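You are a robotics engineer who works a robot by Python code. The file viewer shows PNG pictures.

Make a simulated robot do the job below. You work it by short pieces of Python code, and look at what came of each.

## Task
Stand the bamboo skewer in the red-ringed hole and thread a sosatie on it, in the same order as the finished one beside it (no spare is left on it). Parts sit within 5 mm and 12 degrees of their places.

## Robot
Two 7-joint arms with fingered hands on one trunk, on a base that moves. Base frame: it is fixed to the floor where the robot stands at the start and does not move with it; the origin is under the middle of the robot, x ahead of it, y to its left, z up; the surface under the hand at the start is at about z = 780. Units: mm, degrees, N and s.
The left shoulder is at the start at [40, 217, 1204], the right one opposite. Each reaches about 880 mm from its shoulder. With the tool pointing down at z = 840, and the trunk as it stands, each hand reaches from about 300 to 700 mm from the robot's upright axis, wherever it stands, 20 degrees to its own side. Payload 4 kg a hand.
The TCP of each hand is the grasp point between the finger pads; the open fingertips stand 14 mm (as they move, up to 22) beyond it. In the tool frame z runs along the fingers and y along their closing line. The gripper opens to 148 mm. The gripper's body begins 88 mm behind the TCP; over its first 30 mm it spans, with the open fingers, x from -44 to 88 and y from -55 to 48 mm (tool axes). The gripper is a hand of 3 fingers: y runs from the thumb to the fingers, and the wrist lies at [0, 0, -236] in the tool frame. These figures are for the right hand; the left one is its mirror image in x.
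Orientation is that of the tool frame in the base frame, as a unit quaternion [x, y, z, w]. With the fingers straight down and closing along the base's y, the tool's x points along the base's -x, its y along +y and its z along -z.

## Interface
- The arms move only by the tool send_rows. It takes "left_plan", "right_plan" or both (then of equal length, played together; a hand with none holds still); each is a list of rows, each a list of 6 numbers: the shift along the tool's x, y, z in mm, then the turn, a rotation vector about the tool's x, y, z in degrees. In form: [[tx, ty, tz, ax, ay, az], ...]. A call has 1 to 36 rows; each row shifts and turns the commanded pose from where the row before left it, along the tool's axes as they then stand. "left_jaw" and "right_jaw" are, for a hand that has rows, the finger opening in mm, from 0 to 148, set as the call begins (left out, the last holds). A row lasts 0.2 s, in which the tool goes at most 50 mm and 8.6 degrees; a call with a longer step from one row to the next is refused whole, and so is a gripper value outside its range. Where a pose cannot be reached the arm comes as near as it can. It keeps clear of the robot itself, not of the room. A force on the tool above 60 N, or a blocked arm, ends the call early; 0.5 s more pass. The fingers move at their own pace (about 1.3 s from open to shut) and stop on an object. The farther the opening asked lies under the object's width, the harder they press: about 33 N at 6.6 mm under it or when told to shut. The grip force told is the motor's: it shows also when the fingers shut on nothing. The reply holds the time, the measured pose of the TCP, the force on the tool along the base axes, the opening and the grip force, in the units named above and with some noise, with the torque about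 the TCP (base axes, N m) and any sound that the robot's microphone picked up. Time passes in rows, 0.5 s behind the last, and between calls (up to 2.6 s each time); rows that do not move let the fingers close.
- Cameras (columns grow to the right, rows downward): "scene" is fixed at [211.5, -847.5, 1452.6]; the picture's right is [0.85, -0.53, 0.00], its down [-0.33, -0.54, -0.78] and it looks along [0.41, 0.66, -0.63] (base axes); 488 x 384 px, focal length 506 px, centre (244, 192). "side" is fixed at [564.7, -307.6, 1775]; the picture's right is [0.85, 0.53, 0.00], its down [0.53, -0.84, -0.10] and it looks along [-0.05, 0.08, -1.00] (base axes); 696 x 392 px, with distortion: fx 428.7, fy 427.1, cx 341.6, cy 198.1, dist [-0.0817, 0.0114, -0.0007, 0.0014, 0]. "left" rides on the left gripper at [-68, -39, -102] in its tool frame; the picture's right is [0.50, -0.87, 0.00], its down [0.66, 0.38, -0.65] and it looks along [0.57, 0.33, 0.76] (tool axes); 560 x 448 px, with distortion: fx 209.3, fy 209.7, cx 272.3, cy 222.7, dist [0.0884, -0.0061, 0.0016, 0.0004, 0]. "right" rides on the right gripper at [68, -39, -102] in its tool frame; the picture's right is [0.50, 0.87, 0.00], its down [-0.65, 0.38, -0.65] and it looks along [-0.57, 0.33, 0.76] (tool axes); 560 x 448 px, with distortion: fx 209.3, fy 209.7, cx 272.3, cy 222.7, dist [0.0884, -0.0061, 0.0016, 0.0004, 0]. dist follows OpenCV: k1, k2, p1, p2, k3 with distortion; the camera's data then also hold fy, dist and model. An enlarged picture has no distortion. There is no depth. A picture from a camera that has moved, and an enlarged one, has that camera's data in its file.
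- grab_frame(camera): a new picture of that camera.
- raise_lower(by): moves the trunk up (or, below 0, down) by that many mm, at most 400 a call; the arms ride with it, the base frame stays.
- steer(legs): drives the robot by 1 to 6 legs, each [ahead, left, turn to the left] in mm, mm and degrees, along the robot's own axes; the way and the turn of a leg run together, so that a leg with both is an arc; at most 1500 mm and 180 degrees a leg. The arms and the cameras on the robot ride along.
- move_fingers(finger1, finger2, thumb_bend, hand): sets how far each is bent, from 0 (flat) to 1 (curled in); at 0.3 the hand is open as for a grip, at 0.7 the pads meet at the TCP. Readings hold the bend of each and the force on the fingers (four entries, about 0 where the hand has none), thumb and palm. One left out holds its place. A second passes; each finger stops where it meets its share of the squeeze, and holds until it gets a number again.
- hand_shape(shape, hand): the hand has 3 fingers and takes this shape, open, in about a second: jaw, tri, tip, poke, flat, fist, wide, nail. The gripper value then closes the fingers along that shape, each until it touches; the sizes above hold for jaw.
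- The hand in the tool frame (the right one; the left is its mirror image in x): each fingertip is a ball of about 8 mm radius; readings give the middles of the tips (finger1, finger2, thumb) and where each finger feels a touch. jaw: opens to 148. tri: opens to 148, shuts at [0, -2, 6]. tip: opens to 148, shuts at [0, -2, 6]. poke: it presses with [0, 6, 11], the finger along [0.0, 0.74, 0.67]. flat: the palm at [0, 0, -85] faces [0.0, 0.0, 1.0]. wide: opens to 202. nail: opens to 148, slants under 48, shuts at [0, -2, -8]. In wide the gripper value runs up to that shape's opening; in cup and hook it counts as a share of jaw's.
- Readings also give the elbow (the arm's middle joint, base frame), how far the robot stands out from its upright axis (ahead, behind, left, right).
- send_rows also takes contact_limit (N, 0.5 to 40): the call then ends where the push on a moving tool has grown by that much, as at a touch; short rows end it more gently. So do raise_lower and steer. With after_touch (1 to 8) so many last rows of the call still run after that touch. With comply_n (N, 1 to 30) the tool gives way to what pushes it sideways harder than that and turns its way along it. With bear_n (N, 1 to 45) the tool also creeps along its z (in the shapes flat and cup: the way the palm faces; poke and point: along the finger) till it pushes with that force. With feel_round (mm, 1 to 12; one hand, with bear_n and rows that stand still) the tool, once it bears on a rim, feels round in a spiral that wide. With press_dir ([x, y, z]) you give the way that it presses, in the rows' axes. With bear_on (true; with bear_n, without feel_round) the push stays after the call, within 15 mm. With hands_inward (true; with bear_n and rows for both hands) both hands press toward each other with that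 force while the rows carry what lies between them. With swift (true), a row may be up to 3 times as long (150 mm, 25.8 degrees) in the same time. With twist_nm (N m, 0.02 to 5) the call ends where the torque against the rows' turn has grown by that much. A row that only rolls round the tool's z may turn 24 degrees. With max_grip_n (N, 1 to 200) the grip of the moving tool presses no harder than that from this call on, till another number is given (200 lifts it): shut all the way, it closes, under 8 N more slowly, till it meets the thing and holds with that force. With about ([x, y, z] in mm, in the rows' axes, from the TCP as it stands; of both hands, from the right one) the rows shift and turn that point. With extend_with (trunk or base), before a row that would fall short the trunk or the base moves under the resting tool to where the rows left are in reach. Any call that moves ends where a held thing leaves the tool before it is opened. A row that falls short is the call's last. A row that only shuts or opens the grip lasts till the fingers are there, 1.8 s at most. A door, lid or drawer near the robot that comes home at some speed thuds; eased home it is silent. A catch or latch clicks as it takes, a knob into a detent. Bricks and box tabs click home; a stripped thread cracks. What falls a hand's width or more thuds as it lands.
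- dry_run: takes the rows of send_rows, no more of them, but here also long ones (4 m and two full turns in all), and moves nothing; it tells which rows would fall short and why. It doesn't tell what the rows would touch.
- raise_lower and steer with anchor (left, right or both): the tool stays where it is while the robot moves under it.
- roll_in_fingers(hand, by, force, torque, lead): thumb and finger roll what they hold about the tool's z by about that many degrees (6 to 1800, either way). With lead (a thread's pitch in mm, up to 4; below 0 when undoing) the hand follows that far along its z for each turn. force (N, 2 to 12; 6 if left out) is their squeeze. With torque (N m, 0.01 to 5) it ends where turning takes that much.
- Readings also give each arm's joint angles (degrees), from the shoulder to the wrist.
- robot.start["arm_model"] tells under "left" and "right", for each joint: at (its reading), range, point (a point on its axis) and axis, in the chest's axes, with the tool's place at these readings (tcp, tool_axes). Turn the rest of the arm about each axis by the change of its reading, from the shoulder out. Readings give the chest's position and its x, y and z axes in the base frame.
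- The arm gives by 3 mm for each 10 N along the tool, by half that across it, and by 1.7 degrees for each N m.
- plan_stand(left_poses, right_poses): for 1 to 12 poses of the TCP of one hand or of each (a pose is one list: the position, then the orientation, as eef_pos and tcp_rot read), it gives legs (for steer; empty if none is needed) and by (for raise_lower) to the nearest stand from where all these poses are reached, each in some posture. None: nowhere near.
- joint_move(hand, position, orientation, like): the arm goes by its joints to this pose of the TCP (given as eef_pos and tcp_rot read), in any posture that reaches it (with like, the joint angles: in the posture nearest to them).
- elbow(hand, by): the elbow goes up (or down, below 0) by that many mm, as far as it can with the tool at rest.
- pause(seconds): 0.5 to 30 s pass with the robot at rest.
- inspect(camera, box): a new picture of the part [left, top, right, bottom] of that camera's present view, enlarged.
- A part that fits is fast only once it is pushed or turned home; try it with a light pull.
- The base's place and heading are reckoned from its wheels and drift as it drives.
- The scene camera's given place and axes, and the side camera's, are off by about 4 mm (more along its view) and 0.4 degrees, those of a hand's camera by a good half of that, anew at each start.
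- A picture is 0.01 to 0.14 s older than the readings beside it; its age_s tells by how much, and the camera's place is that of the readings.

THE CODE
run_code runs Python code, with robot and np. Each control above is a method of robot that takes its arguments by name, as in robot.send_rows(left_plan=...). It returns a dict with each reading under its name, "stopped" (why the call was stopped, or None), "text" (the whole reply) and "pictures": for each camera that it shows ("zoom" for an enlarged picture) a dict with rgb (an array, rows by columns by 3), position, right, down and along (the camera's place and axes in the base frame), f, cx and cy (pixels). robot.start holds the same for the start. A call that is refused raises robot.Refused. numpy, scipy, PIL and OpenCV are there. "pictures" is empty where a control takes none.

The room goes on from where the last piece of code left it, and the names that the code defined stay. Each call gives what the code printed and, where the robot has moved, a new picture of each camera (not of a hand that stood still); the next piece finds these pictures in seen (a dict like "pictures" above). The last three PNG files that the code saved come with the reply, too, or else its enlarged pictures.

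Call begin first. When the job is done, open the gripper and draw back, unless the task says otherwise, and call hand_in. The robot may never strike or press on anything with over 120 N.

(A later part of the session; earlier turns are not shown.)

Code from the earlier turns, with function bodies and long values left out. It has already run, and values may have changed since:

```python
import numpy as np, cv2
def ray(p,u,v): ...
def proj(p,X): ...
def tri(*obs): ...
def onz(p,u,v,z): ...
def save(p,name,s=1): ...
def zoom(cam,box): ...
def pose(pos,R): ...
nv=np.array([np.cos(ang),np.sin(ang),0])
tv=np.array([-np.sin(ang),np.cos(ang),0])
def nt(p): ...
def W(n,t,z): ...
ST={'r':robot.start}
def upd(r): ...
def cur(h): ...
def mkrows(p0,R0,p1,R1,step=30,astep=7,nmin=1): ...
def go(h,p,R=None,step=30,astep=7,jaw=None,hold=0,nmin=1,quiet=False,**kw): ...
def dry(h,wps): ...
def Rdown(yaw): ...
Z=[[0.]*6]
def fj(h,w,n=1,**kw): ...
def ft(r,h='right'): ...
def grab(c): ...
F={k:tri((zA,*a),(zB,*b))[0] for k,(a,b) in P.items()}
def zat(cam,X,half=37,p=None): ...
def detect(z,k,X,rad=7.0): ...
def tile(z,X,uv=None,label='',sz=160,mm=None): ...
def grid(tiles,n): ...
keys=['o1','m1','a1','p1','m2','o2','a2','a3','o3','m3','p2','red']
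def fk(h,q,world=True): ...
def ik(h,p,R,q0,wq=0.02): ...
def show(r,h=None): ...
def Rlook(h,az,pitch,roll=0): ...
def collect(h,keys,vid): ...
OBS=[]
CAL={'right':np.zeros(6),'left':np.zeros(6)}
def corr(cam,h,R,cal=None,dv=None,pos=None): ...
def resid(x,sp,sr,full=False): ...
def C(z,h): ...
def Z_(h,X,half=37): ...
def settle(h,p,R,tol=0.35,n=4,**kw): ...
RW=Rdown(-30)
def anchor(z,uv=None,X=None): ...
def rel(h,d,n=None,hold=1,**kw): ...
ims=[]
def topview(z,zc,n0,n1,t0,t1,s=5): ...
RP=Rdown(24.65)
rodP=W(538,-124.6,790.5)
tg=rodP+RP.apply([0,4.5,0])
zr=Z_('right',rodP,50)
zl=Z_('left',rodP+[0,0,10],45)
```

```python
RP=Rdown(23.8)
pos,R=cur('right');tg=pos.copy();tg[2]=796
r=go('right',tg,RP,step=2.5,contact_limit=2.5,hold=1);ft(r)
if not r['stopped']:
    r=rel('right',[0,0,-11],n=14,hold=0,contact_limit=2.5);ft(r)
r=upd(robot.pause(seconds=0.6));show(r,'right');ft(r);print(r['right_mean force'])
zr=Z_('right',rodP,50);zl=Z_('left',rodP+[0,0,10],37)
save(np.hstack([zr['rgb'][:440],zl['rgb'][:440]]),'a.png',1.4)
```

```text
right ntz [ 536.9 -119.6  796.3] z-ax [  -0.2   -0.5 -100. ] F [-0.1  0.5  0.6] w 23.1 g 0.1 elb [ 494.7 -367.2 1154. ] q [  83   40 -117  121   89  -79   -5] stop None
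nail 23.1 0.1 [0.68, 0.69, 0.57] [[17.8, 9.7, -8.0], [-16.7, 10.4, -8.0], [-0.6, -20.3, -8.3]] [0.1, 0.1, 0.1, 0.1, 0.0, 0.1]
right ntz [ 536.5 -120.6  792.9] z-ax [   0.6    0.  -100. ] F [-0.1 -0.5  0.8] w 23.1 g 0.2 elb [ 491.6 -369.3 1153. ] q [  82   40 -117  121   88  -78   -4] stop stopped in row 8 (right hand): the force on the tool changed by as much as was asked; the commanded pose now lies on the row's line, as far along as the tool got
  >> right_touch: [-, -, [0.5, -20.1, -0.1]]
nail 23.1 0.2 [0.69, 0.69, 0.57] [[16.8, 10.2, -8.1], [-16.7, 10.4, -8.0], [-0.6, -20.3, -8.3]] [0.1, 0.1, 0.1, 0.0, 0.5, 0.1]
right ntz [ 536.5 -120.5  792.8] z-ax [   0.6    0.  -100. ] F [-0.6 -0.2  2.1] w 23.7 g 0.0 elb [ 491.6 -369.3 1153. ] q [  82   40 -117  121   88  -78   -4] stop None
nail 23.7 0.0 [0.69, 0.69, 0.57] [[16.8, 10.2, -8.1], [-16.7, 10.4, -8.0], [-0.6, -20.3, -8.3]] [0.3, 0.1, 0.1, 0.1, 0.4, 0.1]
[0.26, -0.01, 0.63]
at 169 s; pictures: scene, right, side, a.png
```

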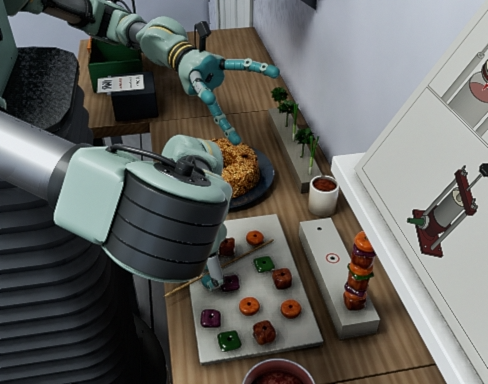

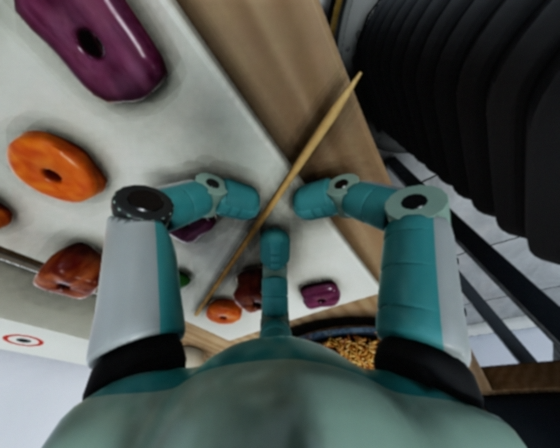

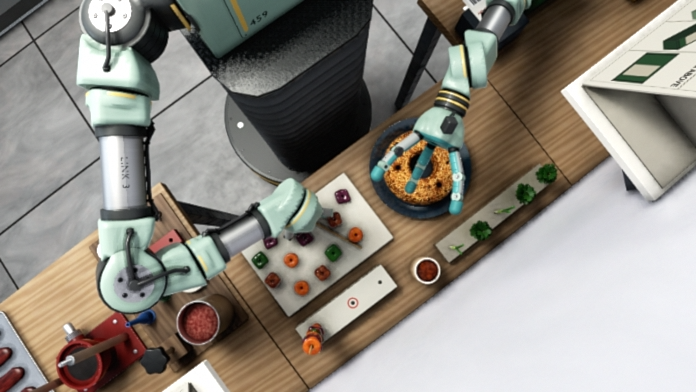

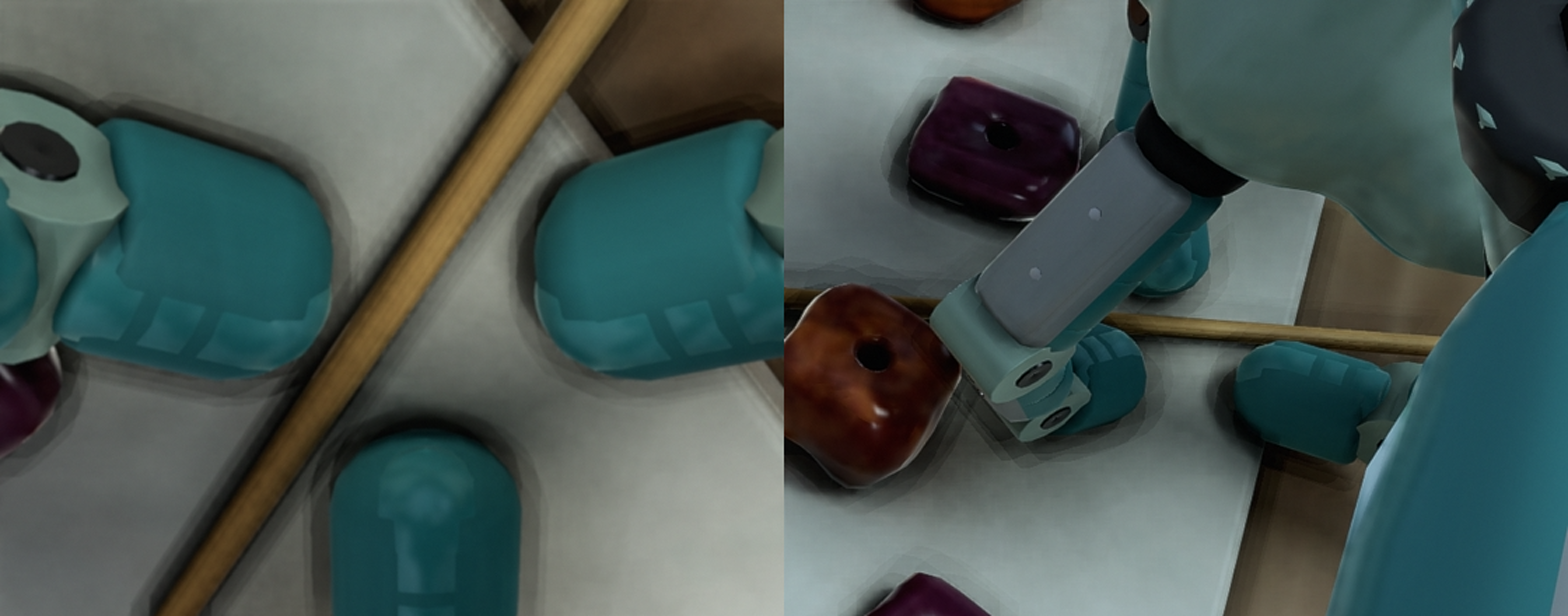

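```python
r=upd(robot.send_rows(right_plan=Z*4,bear_n=3));show(r,'right');ft(r)
r=upd(robot.send_rows(right_plan=Z*8,right_jaw=0,max_grip_n=5,bear_n=3));show(r,'right');ft(r)
zr=Z_('right',rodP,50);zl=Z_('left',rodP+[0,0,10],37)
save(np.hstack([zr['rgb'][:440],zl['rgb'][:440]]),'a.png',1.4)
```

```text
right ntz [ 536.5 -120.2  792.5] z-ax [   0.9   -0.1 -100. ] F [-0.4 -0.1  1.8] w 24.3 g 0.1 elb [ 491.3 -366.7 1153.2] q [  82   40 -117  121   88  -78   -4] stop None
  >> right_touch: [[15.8, 8.3, -0.5], [-14.9, 10.6, -0.2], [-0.6, -20.0, 0.5]]
nail 24.3 0.1 [0.69, 0.69, 0.57] [[17.7, 10.0, -8.1], [-16.7, 10.4, -8.0], [-0.6, -20.3, -8.3]] [1.2, 0.5, 0.1, 0.0, 0.7, 0.0]
right ntz [ 536.7 -120.3  792.5] z-ax [   0.6    0.2 -100. ] F [-0.6  0.1  1.4] w 3.6 g 5.1 elb [ 491.3 -366.7 1153.2] q [  82   40 -117  121   88  -78   -4] stop None
  >> right_touch: [-, [-3.1, 2.2, -2.2], [-1.5, -4.7, -2.6]]
nail 3.6 5.1 [0.74, 0.74, 0.62] [[6.8, 4.7, -7.6], [-6.6, 3.8, -7.5], [-0.2, -11.3, -9.1]] [0.1, 7.0, 0.1, 0.0, 5.1, 0.0]
at 172 s; pictures: scene, right, side, a.png
```

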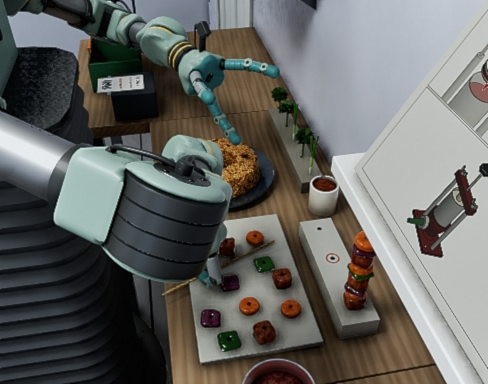

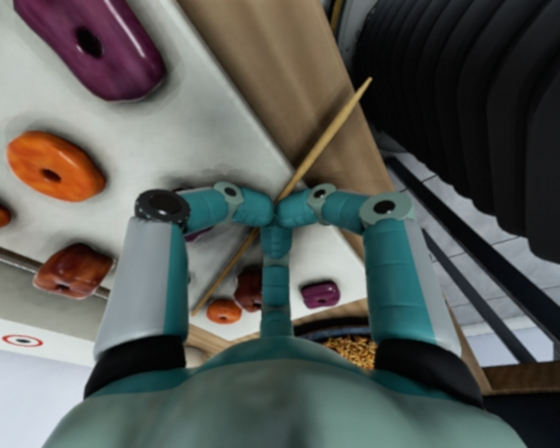

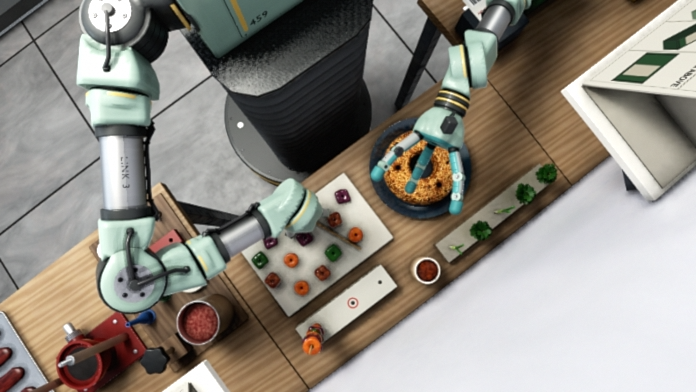

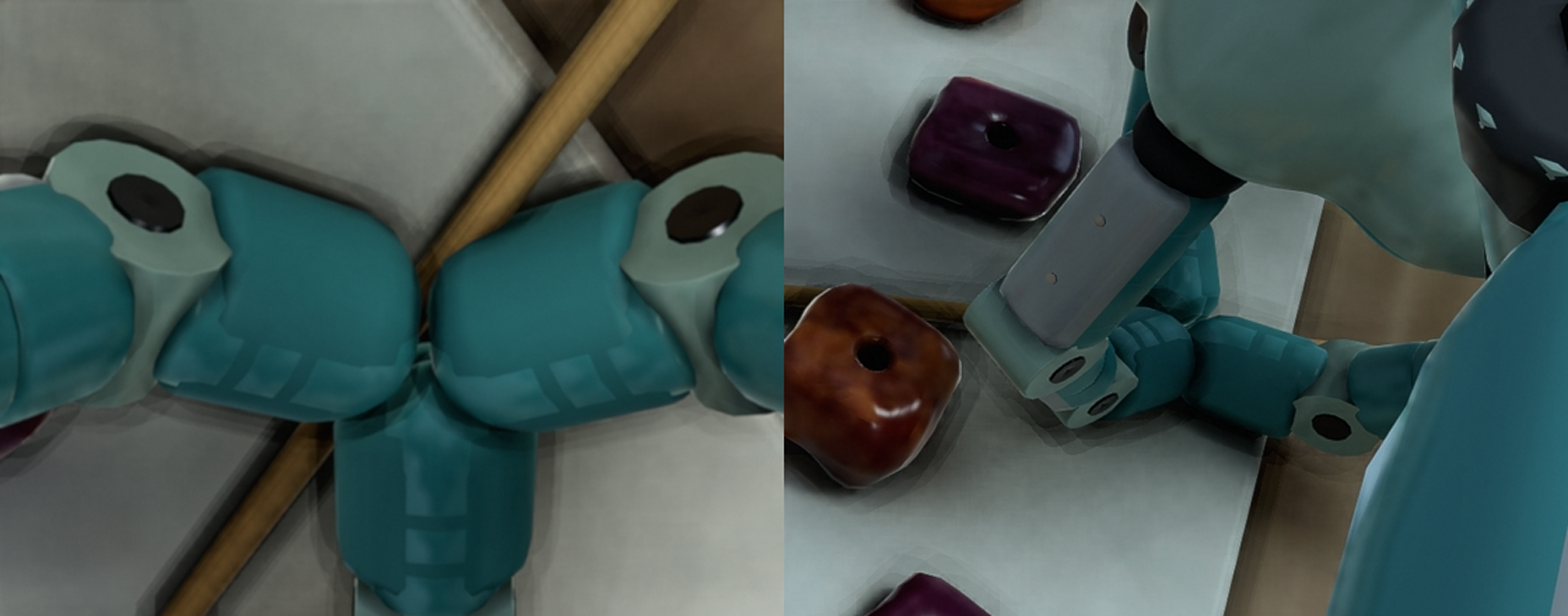

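```python
r=rel('right',[0,0,2.0],n=2,hold=1);ft(r)
u=W(-np.cos(np.radians(23)),-np.sin(np.radians(23)),0)
r=rel('right',u*28,n=14,hold=1,contact_limit=4);ft(r)
pos,R=cur('right')
zr=Z_('right',pos,60);zl=Z_('left',W(560,-110,795),60)
save(np.hstack([zr['rgb'][:440],zl['rgb'][:440]]),'a.png',1.4)
```

```text
right ntz [ 537.  -121.2  793.6] z-ax [   0.6    0.  -100. ] F [-1.1 -0.2  0.5] w 3.6 g 5.0 elb [ 493.4 -366.9 1153.8] q [  82   40 -117  121   88  -78   -4] stop None
  >> right_touch: [[2.6, 1.6, -3.2], [-2.7, 1.9, -3.1], [-1.0, -5.1, -3.2]]
nail 3.6 5.0 [0.74, 0.74, 0.62] [[6.8, 4.7, -7.6], [-6.6, 3.8, -7.5], [-0.2, -11.3, -9.1]] [5.1, 6.0, 0.1, 0.1, 5.2, 0.0]
right ntz [ 511.3 -132.2  793.7] z-ax [   0.8    0.1 -100. ] F [-0.6 -0.3  0.3] w 3.6 g 5.0 elb [ 480.2 -382.6 1147.6] q [  81   43 -118  126   85  -80   -1] stop None
  >> right_touch: [-, [-2.7, 1.5, -2.6], [-0.8, -4.7, -3.1]]
nail 3.6 5.0 [0.74, 0.74, 0.62] [[6.8, 4.7, -7.6], [-6.6, 3.8, -7.5], [-0.2, -11.3, -9.1]] [0.0, 6.1, 0.0, 0.0, 5.1, 0.1]
at 176 s; pictures: scene, right, side, a.png
```

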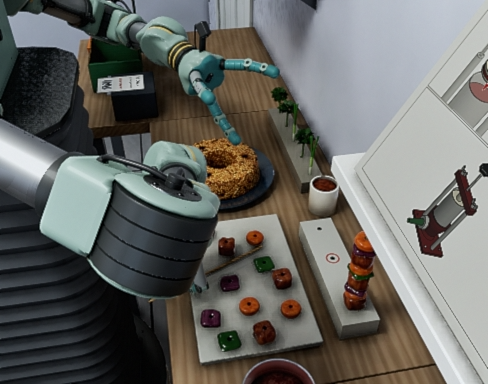

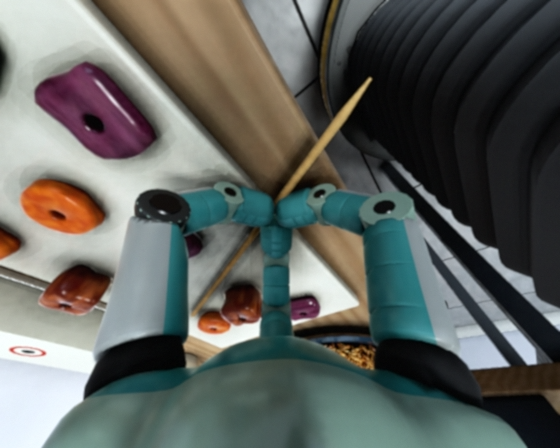

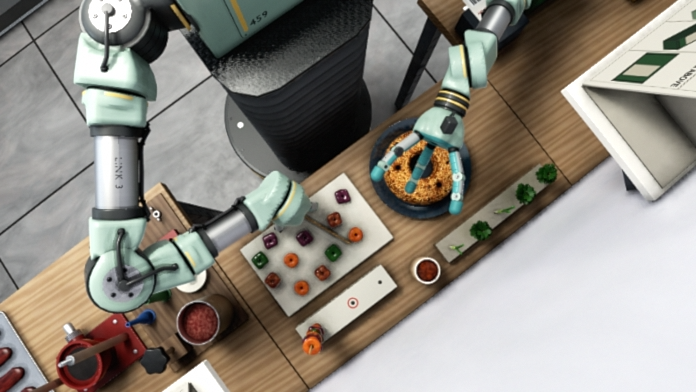

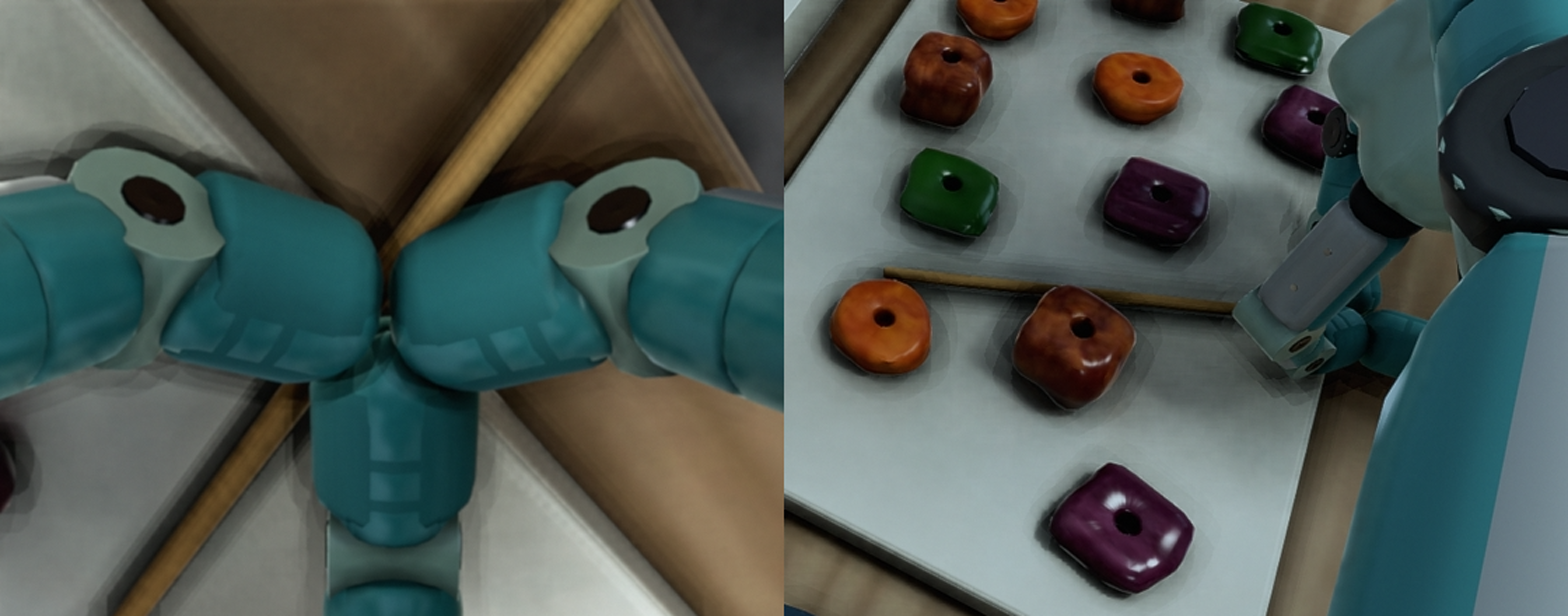

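```python
r=rel('right',[0,0,-1.0],n=2,hold=1,contact_limit=2)
r=fj('right',22,5);ft(r)
r=rel('right',[0,0,40],n=8,hold=0)
r=upd(robot.hand_shape(shape='jaw',hand='right'));ft(r)
r=fj('right',28,6);ft(r)
r=go('right',W(490,-138,835),RP,step=10)
upd(robot.pause(seconds=0.6))
zr=Z_('right',W(500,-140,794.6),95);zl=Z_('left',W(560,-110,795),60)
save(topview(zr,794.6,430,660,-200,-50,4),'a.png')
```

```text
right ntz [ 511.3 -132.2  793.6] z-ax [   0.8    0.1 -100. ] F [-0.6 -0.2 -0.8] w 3.6 g 4.7 elb [ 480.2 -382.6 1147.6] q [  81   43 -118  126   85  -79   -1] stop None
  >> right_touch: [-, [-3.8, 2.6, -2.7], [-0.7, -4.1, -2.6]]
nail 20.8 0.1 [0.69, 0.69, 0.57] [[17.1, 8.8, -8.1], [-16.7, 10.4, -7.2], [0.2, -18.4, -8.8]] [0.0, 0.0, 0.0, 0.1, 0.1, 0.0]
right ntz [ 512.1 -130.9  831.2] z-ax [   0.8    0.1 -100. ] F [-0.3  0.8  0.3] w 20.8 g 0.1 elb [ 480.4 -383.6 1178.4] q [  87   44 -118  130   91  -82    0] stop None
jaw 140.9 0.0 [0.31, 0.31, 0.32] [[70.1, 39.7, 6.7], [-70.0, 40.7, 7.1], [-0.4, -79.4, 7.4]] [0.0, 0.0, 0.1, 0.1, 0.0, 0.1]
jaw 26.9 0.0 [0.62, 0.62, 0.63] [[18.9, 11.1, 5.7], [-19.0, 10.8, 6.7], [-0.3, -21.8, 6.0]] [0.0, 0.0, 0.0, 0.0, 0.0, 0.0]
right ntz [ 490.2 -138.4  836.9] z-ax [  -0.2    0.6 -100. ] F [-0.4 -0.3  0.5] w 26.9 g 0.0 elb [ 472.2 -396.5 1180.4] q [  88   46 -119  134   90  -83    3] stop None
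at 187 s; pictures: scene, right, side, a.png
```

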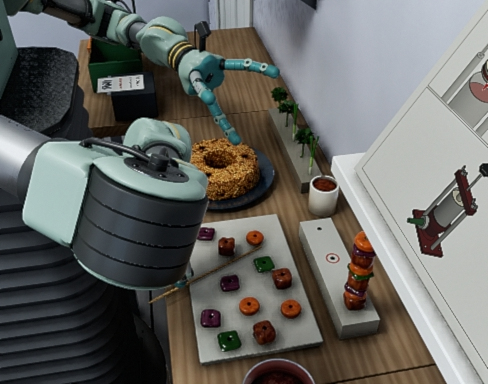

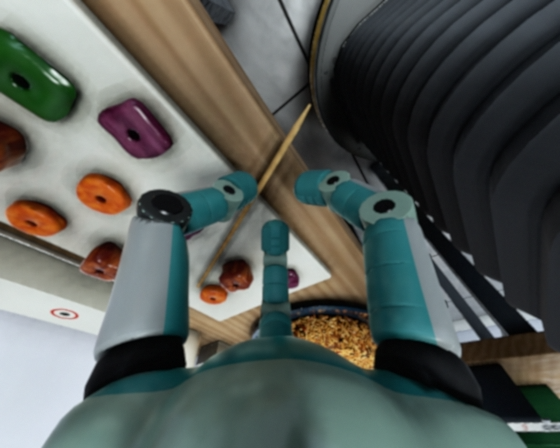

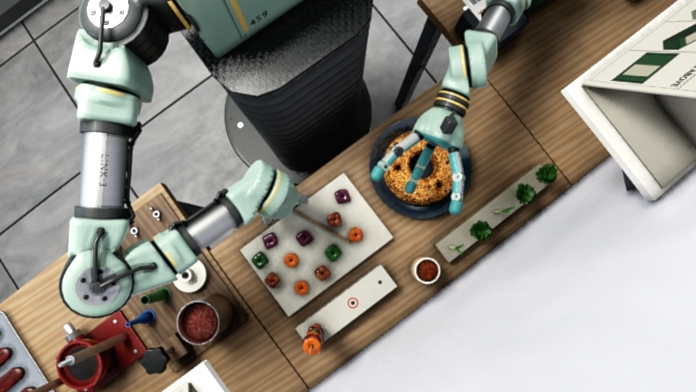

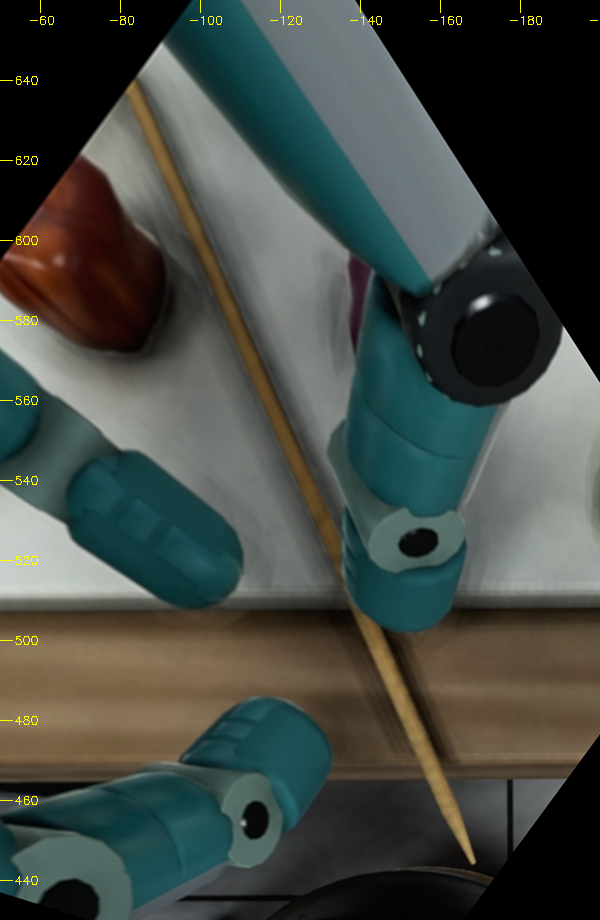

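```python
def drawball(z,X,r,im,col):
    d=X-z['position'];D=np.linalg.norm(d);d/=D
    a=np.cross(d,[0.3,0.2,1]);a/=np.linalg.norm(a);b=np.cross(d,a)
    th=np.linspace(0,2*np.pi,48);rr=r*np.sqrt(1-(r/D)**2)
    pts=proj(z,X-d*r*r/D+rr*(np.outer(np.cos(th),a)+np.outer(np.sin(th),b)))
    for q in pts: cv2.circle(im,(int(q[0]),int(q[1])),1,col,-1)
tips=np.mean([upd(robot.pause(seconds=0.5))['right_fingertips'] for i in range(2)],0);print(tips)
pos,R=cur('right')
zraw=zat('right',pos+R.apply([0,0,6]),55)
ims=[]
tips=np.array([[18.8,10.9,6],[-18.8,10.9,6],[0,-21.7,6]])
for dz in [0.3,-3.4]:
    cal=CAL['right'].copy();cal[2]=dz
    z=corr(zraw,'right',R,cal);im=z['rgb'].copy()
    for t_ in tips: drawball(z,pos+R.apply(t_),8,im,(255,255,0))
    ims.append(im)
save(np.hstack(ims),'a.png',1.4)
```

```text
[[ 18.9  11.1   5.7]
 [-19.   10.8   6.7]
 [ -0.3 -21.8   6. ]]
at 188 s; pictures: scene, side, a.png
```

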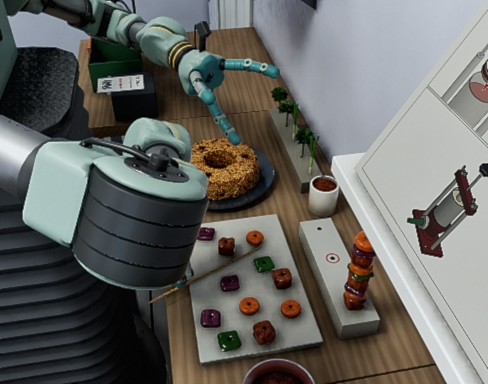

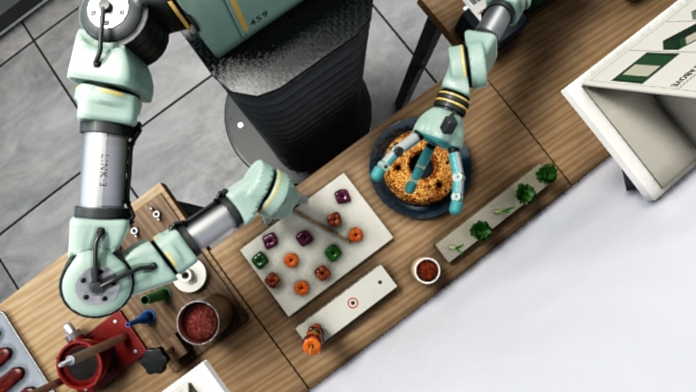

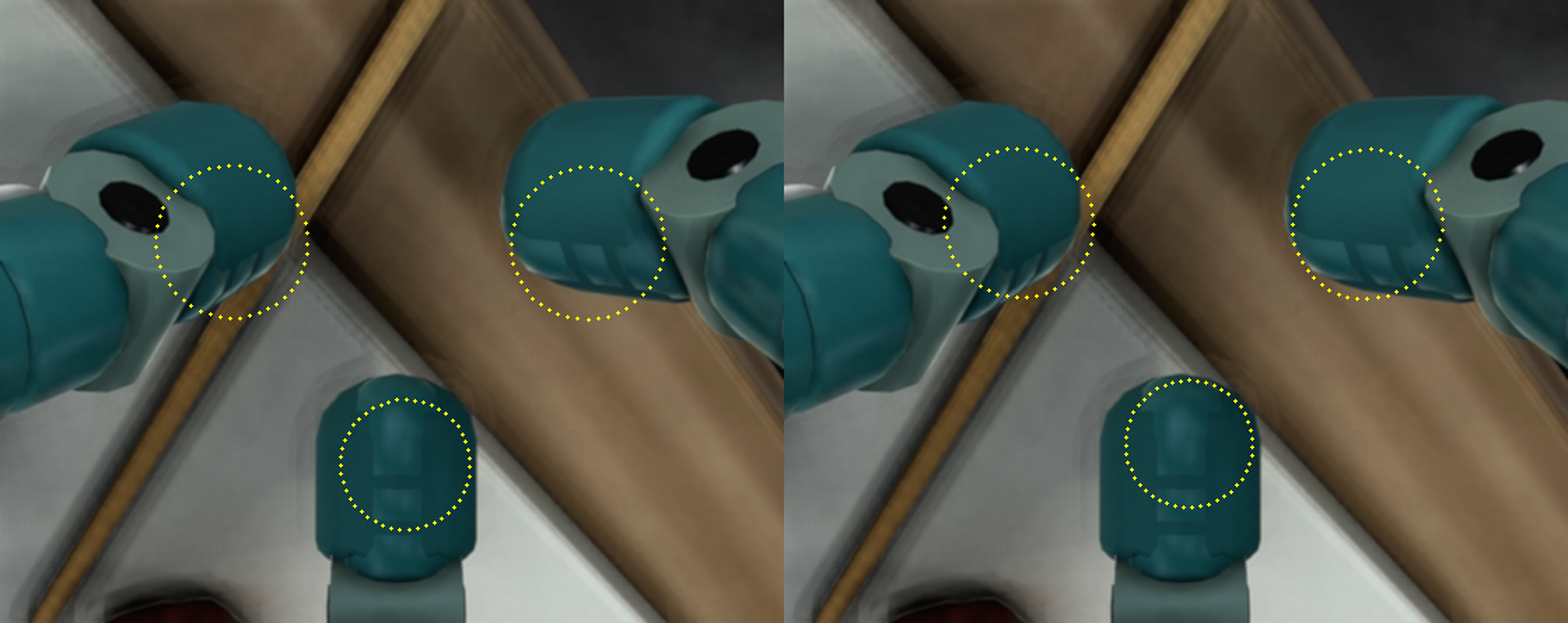

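```python
CAL['right'][2]=-3.4
Rl_=cur('left')[1];CAL['left'][:3]+=Rl_.inv().apply([0,0,3.7])
for k in keys: F[k]=F[k]+[0,0,3.7]
RP=Rdown(23.7)
tg=W(485.2,-144.9,815)
r=go('right',tg,RP,step=6)
tg[2]=800.3
r=go('right',tg,RP,step=2.5,contact_limit=2.5,hold=2);ft(r)
pos,R=cur('right')
zr=Z_('right',pos+R.apply([0,0,6]),55)
def rodline(z,zc):
    # rod seen on plane z=zc, in tool coordinates
    im=cv2.cvtColor(z['rgb'],cv2.COLOR_RGB2HSV)
    return im
im=zr['rgb'].copy()
for xx in range(-60,61,5):
    q=proj(zr,pos+R.apply([xx,-4.5,pos[2]-794.7]))[0];cv2.circle(im,(int(q[0]),int(q[1])),1,(0,255,255),-1)
save(im,'a.png',2)
```

```text
right ntz [ 484.4 -145.6  813.8] z-ax [  -0.    -0.4 -100. ] F [0.5 0.4 0.1] w 26.9 g 0.1 elb [ 468.2 -401.1 1164.3] q [  84   46 -120  133   86  -82    3] stop None
right ntz [ 484.6 -142.5  801.7] z-ax [   0.1   -0.8 -100. ] F [-0.4 -0.9 -0.3] w 26.9 g 0.0 elb [ 469.  -397.1 1155.5] q [  82   46 -120  132   84  -82    3] stop None
jaw 26.9 0.0 [0.62, 0.62, 0.63] [[18.9, 11.1, 5.7], [-19.0, 10.8, 6.7], [-0.3, -21.8, 6.0]] [0.0, 0.1, 0.0, 0.0, 0.0, 0.1]
at 191 s; pictures: scene, right, side, a.png
```

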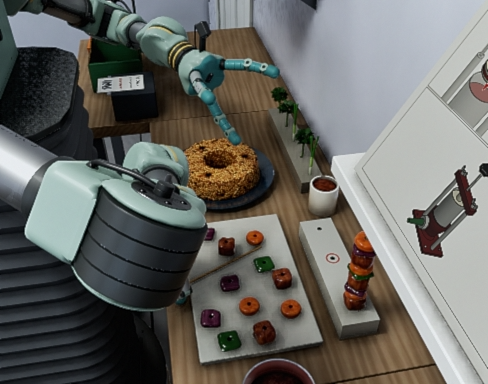

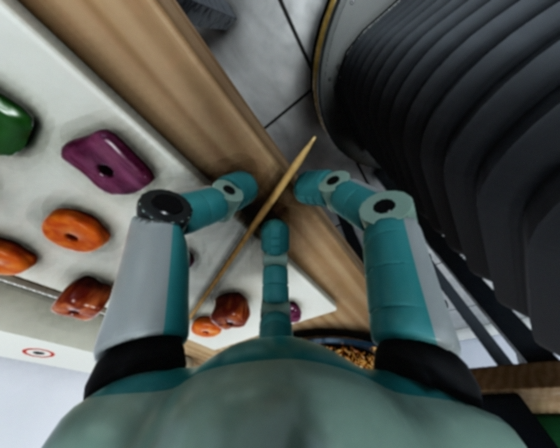

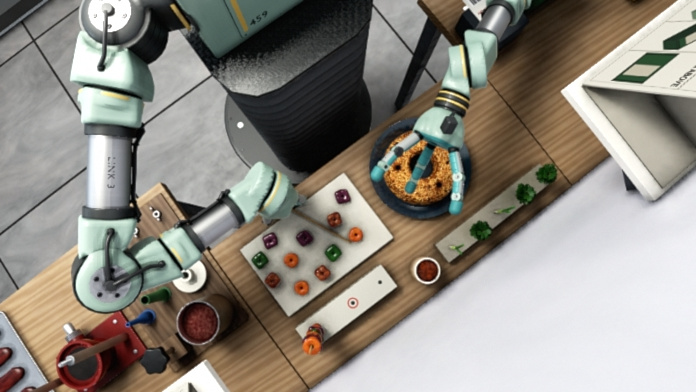

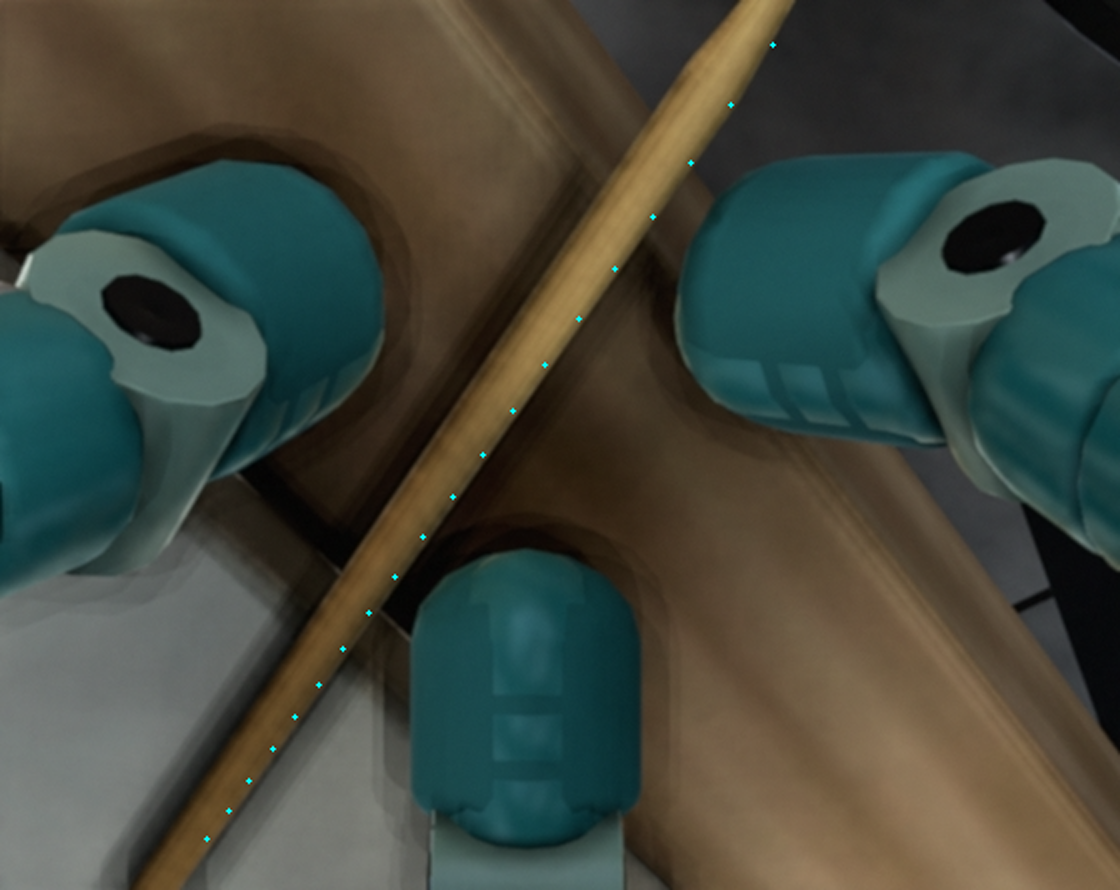

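```python
pos,R=cur('right')
r=rel('right',R.apply([0,-2.5,0])+[0,0,-1.6],n=3,hold=2)
r=fj('right',0,10,max_grip_n=4);show(r,'right');ft(r)
for i in range(3):
    r=upd(robot.pause(seconds=1));show(r,'right');ft(r)
pos,R=cur('right')
zr=Z_('right',pos+R.apply([0,0,6]),55);save(zr,'a.png',2)
```

```text
right ntz [ 486.2 -146.2  799.6] z-ax [   0.1   -0.8 -100. ] F [ 0.3 -0.4  0.4] w 26.9 g 0.1 elb [ 466.1 -396.6 1151.7] q [  82   46 -120  131   83  -81    2] stop None
right ntz [ 486.1 -146.2  799.6] z-ax [   0.1   -0.8 -100. ] F [0.1 0.  0.3] w 0.9 g 4.1 elb [ 466.1 -396.6 1151.7] q [  82   46 -120  131   83  -81    2] stop None
jaw 0.9 4.1 [0.7, 0.7, 0.7] [[5.4, 3.7, 4.9], [-6.0, 4.3, 6.1], [0.2, -6.9, 6.2]] [0.1, 0.0, 0.1, 0.1, 0.0, 0.0]
right ntz [ 486.1 -146.2  799.6] z-ax [   0.1   -0.8 -100. ] F [-0.1 -1.   0.1] w 0.9 g 4.0 elb [ 466.1 -396.6 1151.7] q [  82   46 -120  131   83  -81    2] stop None
jaw 0.9 4.0 [0.7, 0.7, 0.7] [[5.4, 3.7, 4.9], [-6.0, 4.3, 6.1], [0.2, -6.9, 6.2]] [0.0, 0.1, 0.0, 0.0, 0.0, 0.1]
right ntz [ 486.1 -146.2  799.6] z-ax [   0.1   -0.8 -100. ] F [ 1.  -0.7 -0.7] w 0.9 g 3.9 elb [ 466.1 -396.6 1151.7] q [  82   46 -120  131   83  -81    2] stop None
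jaw 0.9 3.9 [0.7, 0.7, 0.7] [[5.4, 3.7, 4.9], [-6.0, 4.3, 6.1], [0.2, -6.9, 6.2]] [0.0, 0.0, 0.0, 0.0, 0.0, 0.0]
right ntz [ 486.1 -146.2  799.6] z-ax [   0.1   -0.8 -100. ] F [-0.1 -0.6  0.2] w 0.9 g 3.8 elb [ 466.1 -396.6 1151.7] q [  82   46 -120  131   83  -81    2] stop None
jaw 0.9 3.8 [0.7, 0.7, 0.7] [[5.4, 3.7, 4.9], [-6.0, 4.3, 6.1], [0.2, -6.9, 6.2]] [0.0, 0.0, 0.0, 0.1, 0.0, 0.0]
at 198 s; pictures: scene, right, side, a.png
```

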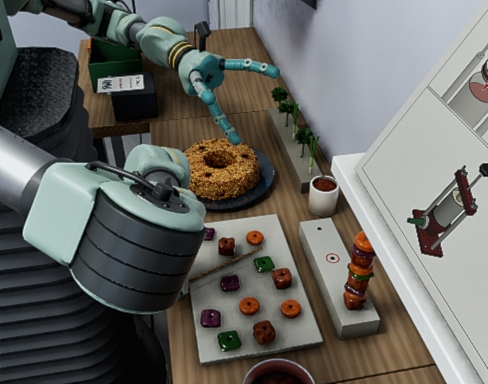

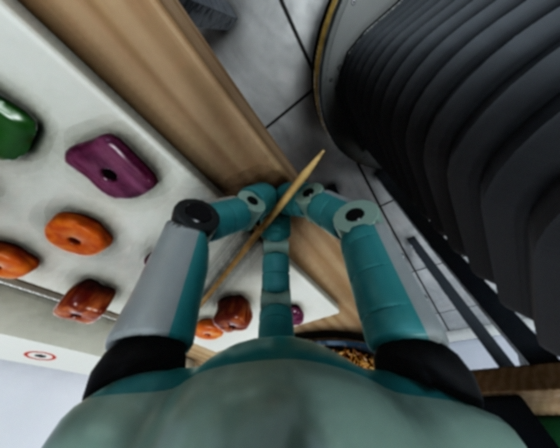

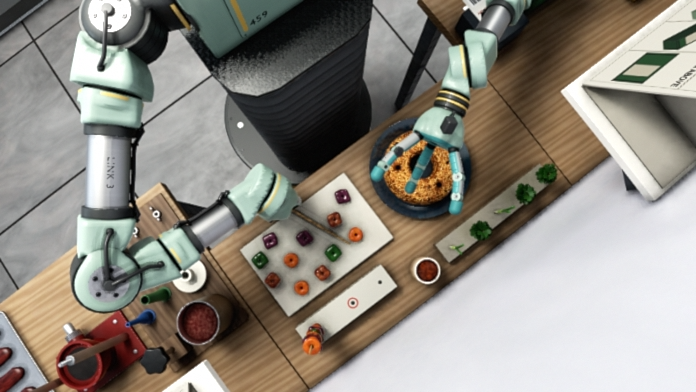

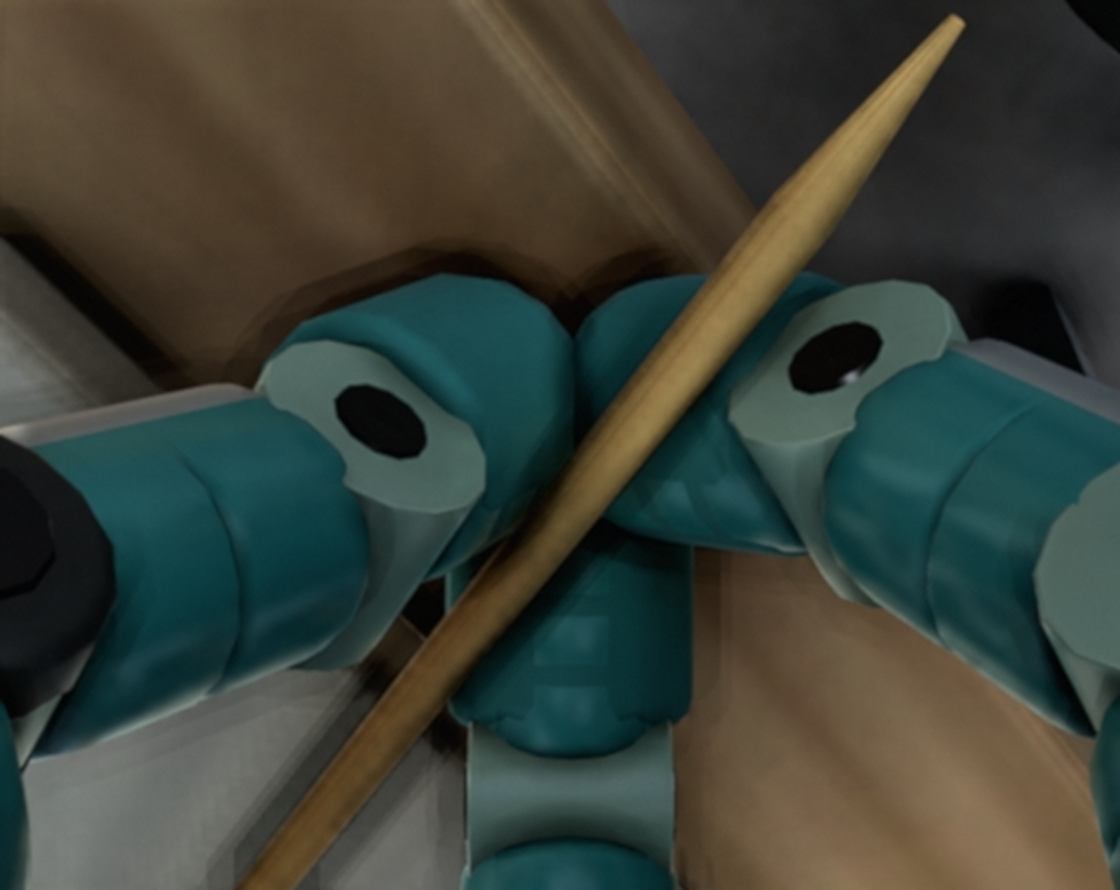

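```python
ims=[]
for w in [5,9,13,18,26]:
    r=fj('right',w,4);print(w,end=' ');ft(r)
    pos,R=cur('right')
    ims.append(cv2.resize(Z_('right',pos+R.apply([0,0,6]),70)['rgb'],(448,356)))
save(grid(ims,3),'a.png')
```

```text
5 jaw 5.7 0.2 [0.69, 0.69, 0.68] [[8.7, 5.0, 6.3], [-9.1, 5.4, 5.4], [0.0, -10.7, 6.0]] [0.0, 0.0, 0.1, 0.0, 0.1, 0.0]
9 jaw 9.4 0.1 [0.68, 0.68, 0.67] [[11.0, 6.0, 6.9], [-11.2, 5.8, 5.8], [-0.2, -13.1, 5.7]] [0.0, 0.1, 0.1, 0.0, 0.0, 0.0]
13 jaw 13.3 0.0 [0.66, 0.67, 0.66] [[13.2, 7.1, 6.0], [-12.6, 6.8, 6.2], [0.1, -14.7, 6.2]] [0.0, 0.0, 0.1, 0.0, 0.0, 0.0]
18 jaw 17.5 0.0 [0.65, 0.66, 0.65] [[14.7, 7.9, 5.5], [-14.1, 7.9, 6.2], [0.1, -16.7, 5.8]] [0.1, 0.0, 0.1, 0.1, 0.0, 0.0]
26 jaw 25.5 0.0 [0.63, 0.63, 0.63] [[18.9, 10.1, 6.1], [-18.0, 10.7, 6.5], [0.0, -21.3, 6.2]] [0.0, 0.0, 0.1, 0.0, 0.1, 0.1]
at 203 s; pictures: scene, right, side, a.png
```

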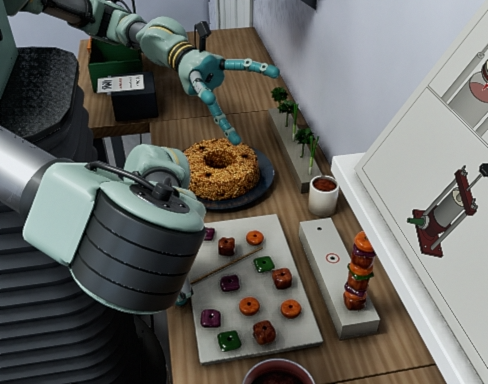

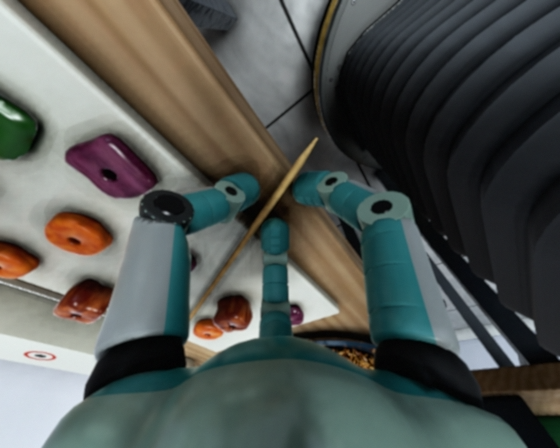

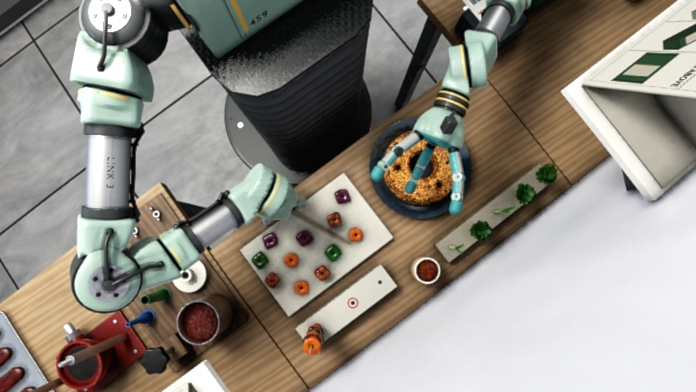

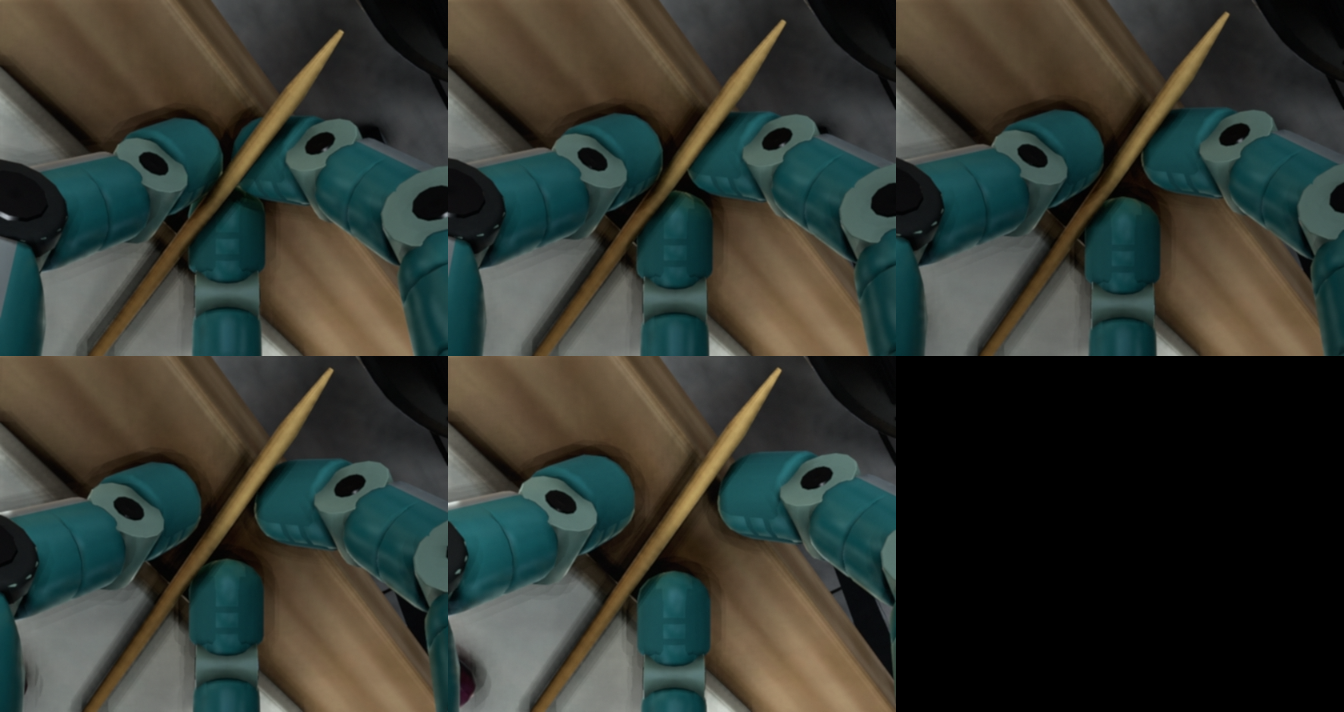

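```python
r=rel('right',[0,0,60],n=8,hold=0)
r=go('right',W(500,-200,980),RP,jaw=100,quiet=True)
r=go('right',W(510,-340,1020),Rdown(55))
dry('left',[(W(560,60,1040),Rdown(24)),(W(560,-60,900),Rdown(24)),(W(537,-122,793),Rdown(24))])
r=go('left',W(570,60,1040),Rdown(24),astep=6,jaw=110)
```

```text
right ntz [ 485.3 -146.8  858.3] z-ax [   0.3   -0.7 -100. ] F [ 0.1 -0.6  0.9] w 25.5 g 0.1 elb [ 464.9 -407.4 1199.7] q [  91   47 -119  137   94  -84    4] stop None
right ntz [ 511.3 -339.1 1021.6] z-ax [  -0.3   -0.2 -100. ] F [-0.3  0.6 -0.1] w 98.1 g 0.2 elb [ 286.1 -509.6 1239.4] q [ 118   80 -111  124  135 -114  -64] stop None
every row is in reach
left fingertips at the last pose, as now bent (base frame): [[525.0, -264.0, 787.0], [383.0, -271.0, 787.0], [460.0, -390.0, 787.0]]
left ntz [ 569.8   63.  1040. ] z-ax [   0.6    0.2 -100. ] F [-0.4 -0.3  0.3] w 106.3 g 0.1 elb [ 568.2  331.1 1203.8] q [  88   13  -74  110 -136  133  -18] stop None
at 214 s; pictures: scene, right, left, side
```

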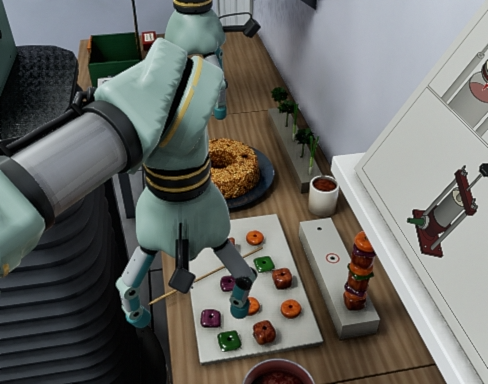

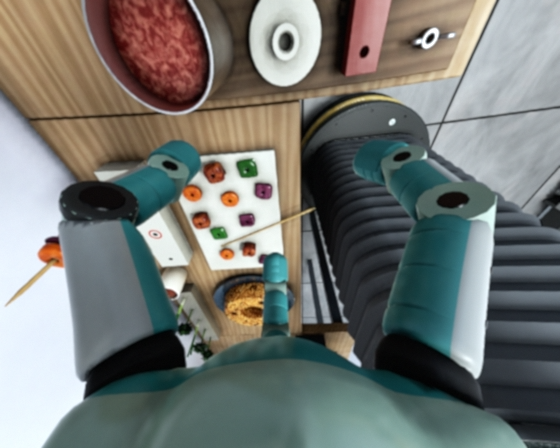

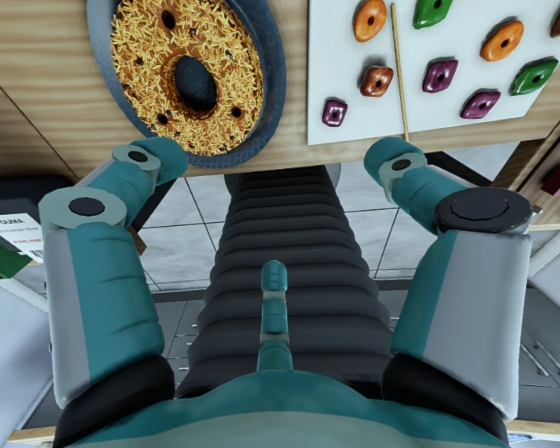

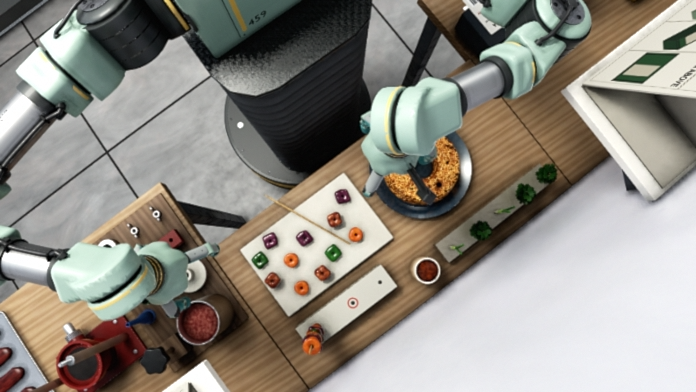

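```python
CALL_old=CAL['left'].copy()
OBS2=OBS;OBS=[];T=[]
r=go('left',W(570,-40,980),Rdown(24))
for i,(n_,t_,z_,yaw) in enumerate([(600,-90,900,24),(600,-90,890,85),(590,-80,890,140)]):
    r=go('left',W(n_,t_,z_),Rdown(yaw))
    T+=collect('left',keys,20+i)
save(grid(T,12),'a.png')
```

```text
left ntz [568.6 -40.8 979.3] z-ax [   0.    0. -100.] F [ 0.3 -0.1  0.9] w 106.3 g 0.1 elb [ 563.5  237.1 1166.4] q [  82   -2  -79   95 -142  127  -14] stop None
left ntz [600.3 -89.6 901.3] z-ax [  -0.2   -0.1 -100. ] F [ 0.4  0.6 -0.2] w 106.3 g 0.1 elb [ 547.2  187.8 1126. ] q [  76  -10  -84   77 -144  116  -19] stop None
left ntz [599.5 -91.2 889.7] z-ax [  -0.5    0.4 -100. ] F [0.6 1.1 0.3] w 106.3 g 0.1 elb [ 546.4  187.4 1125.1] q [  76  -10  -86   76 -142  113   44] stop None
left ntz [590.2 -80.4 889.7] z-ax [  -0.2    0.  -100. ] F [-0.3 -1.2  0.8] w 106.3 g 0.0 elb [ 549.   200.9 1119.7] q [  76   -8  -86   81 -142  114  101] stop None
at 223 s; pictures: scene, left, side, a.png
```

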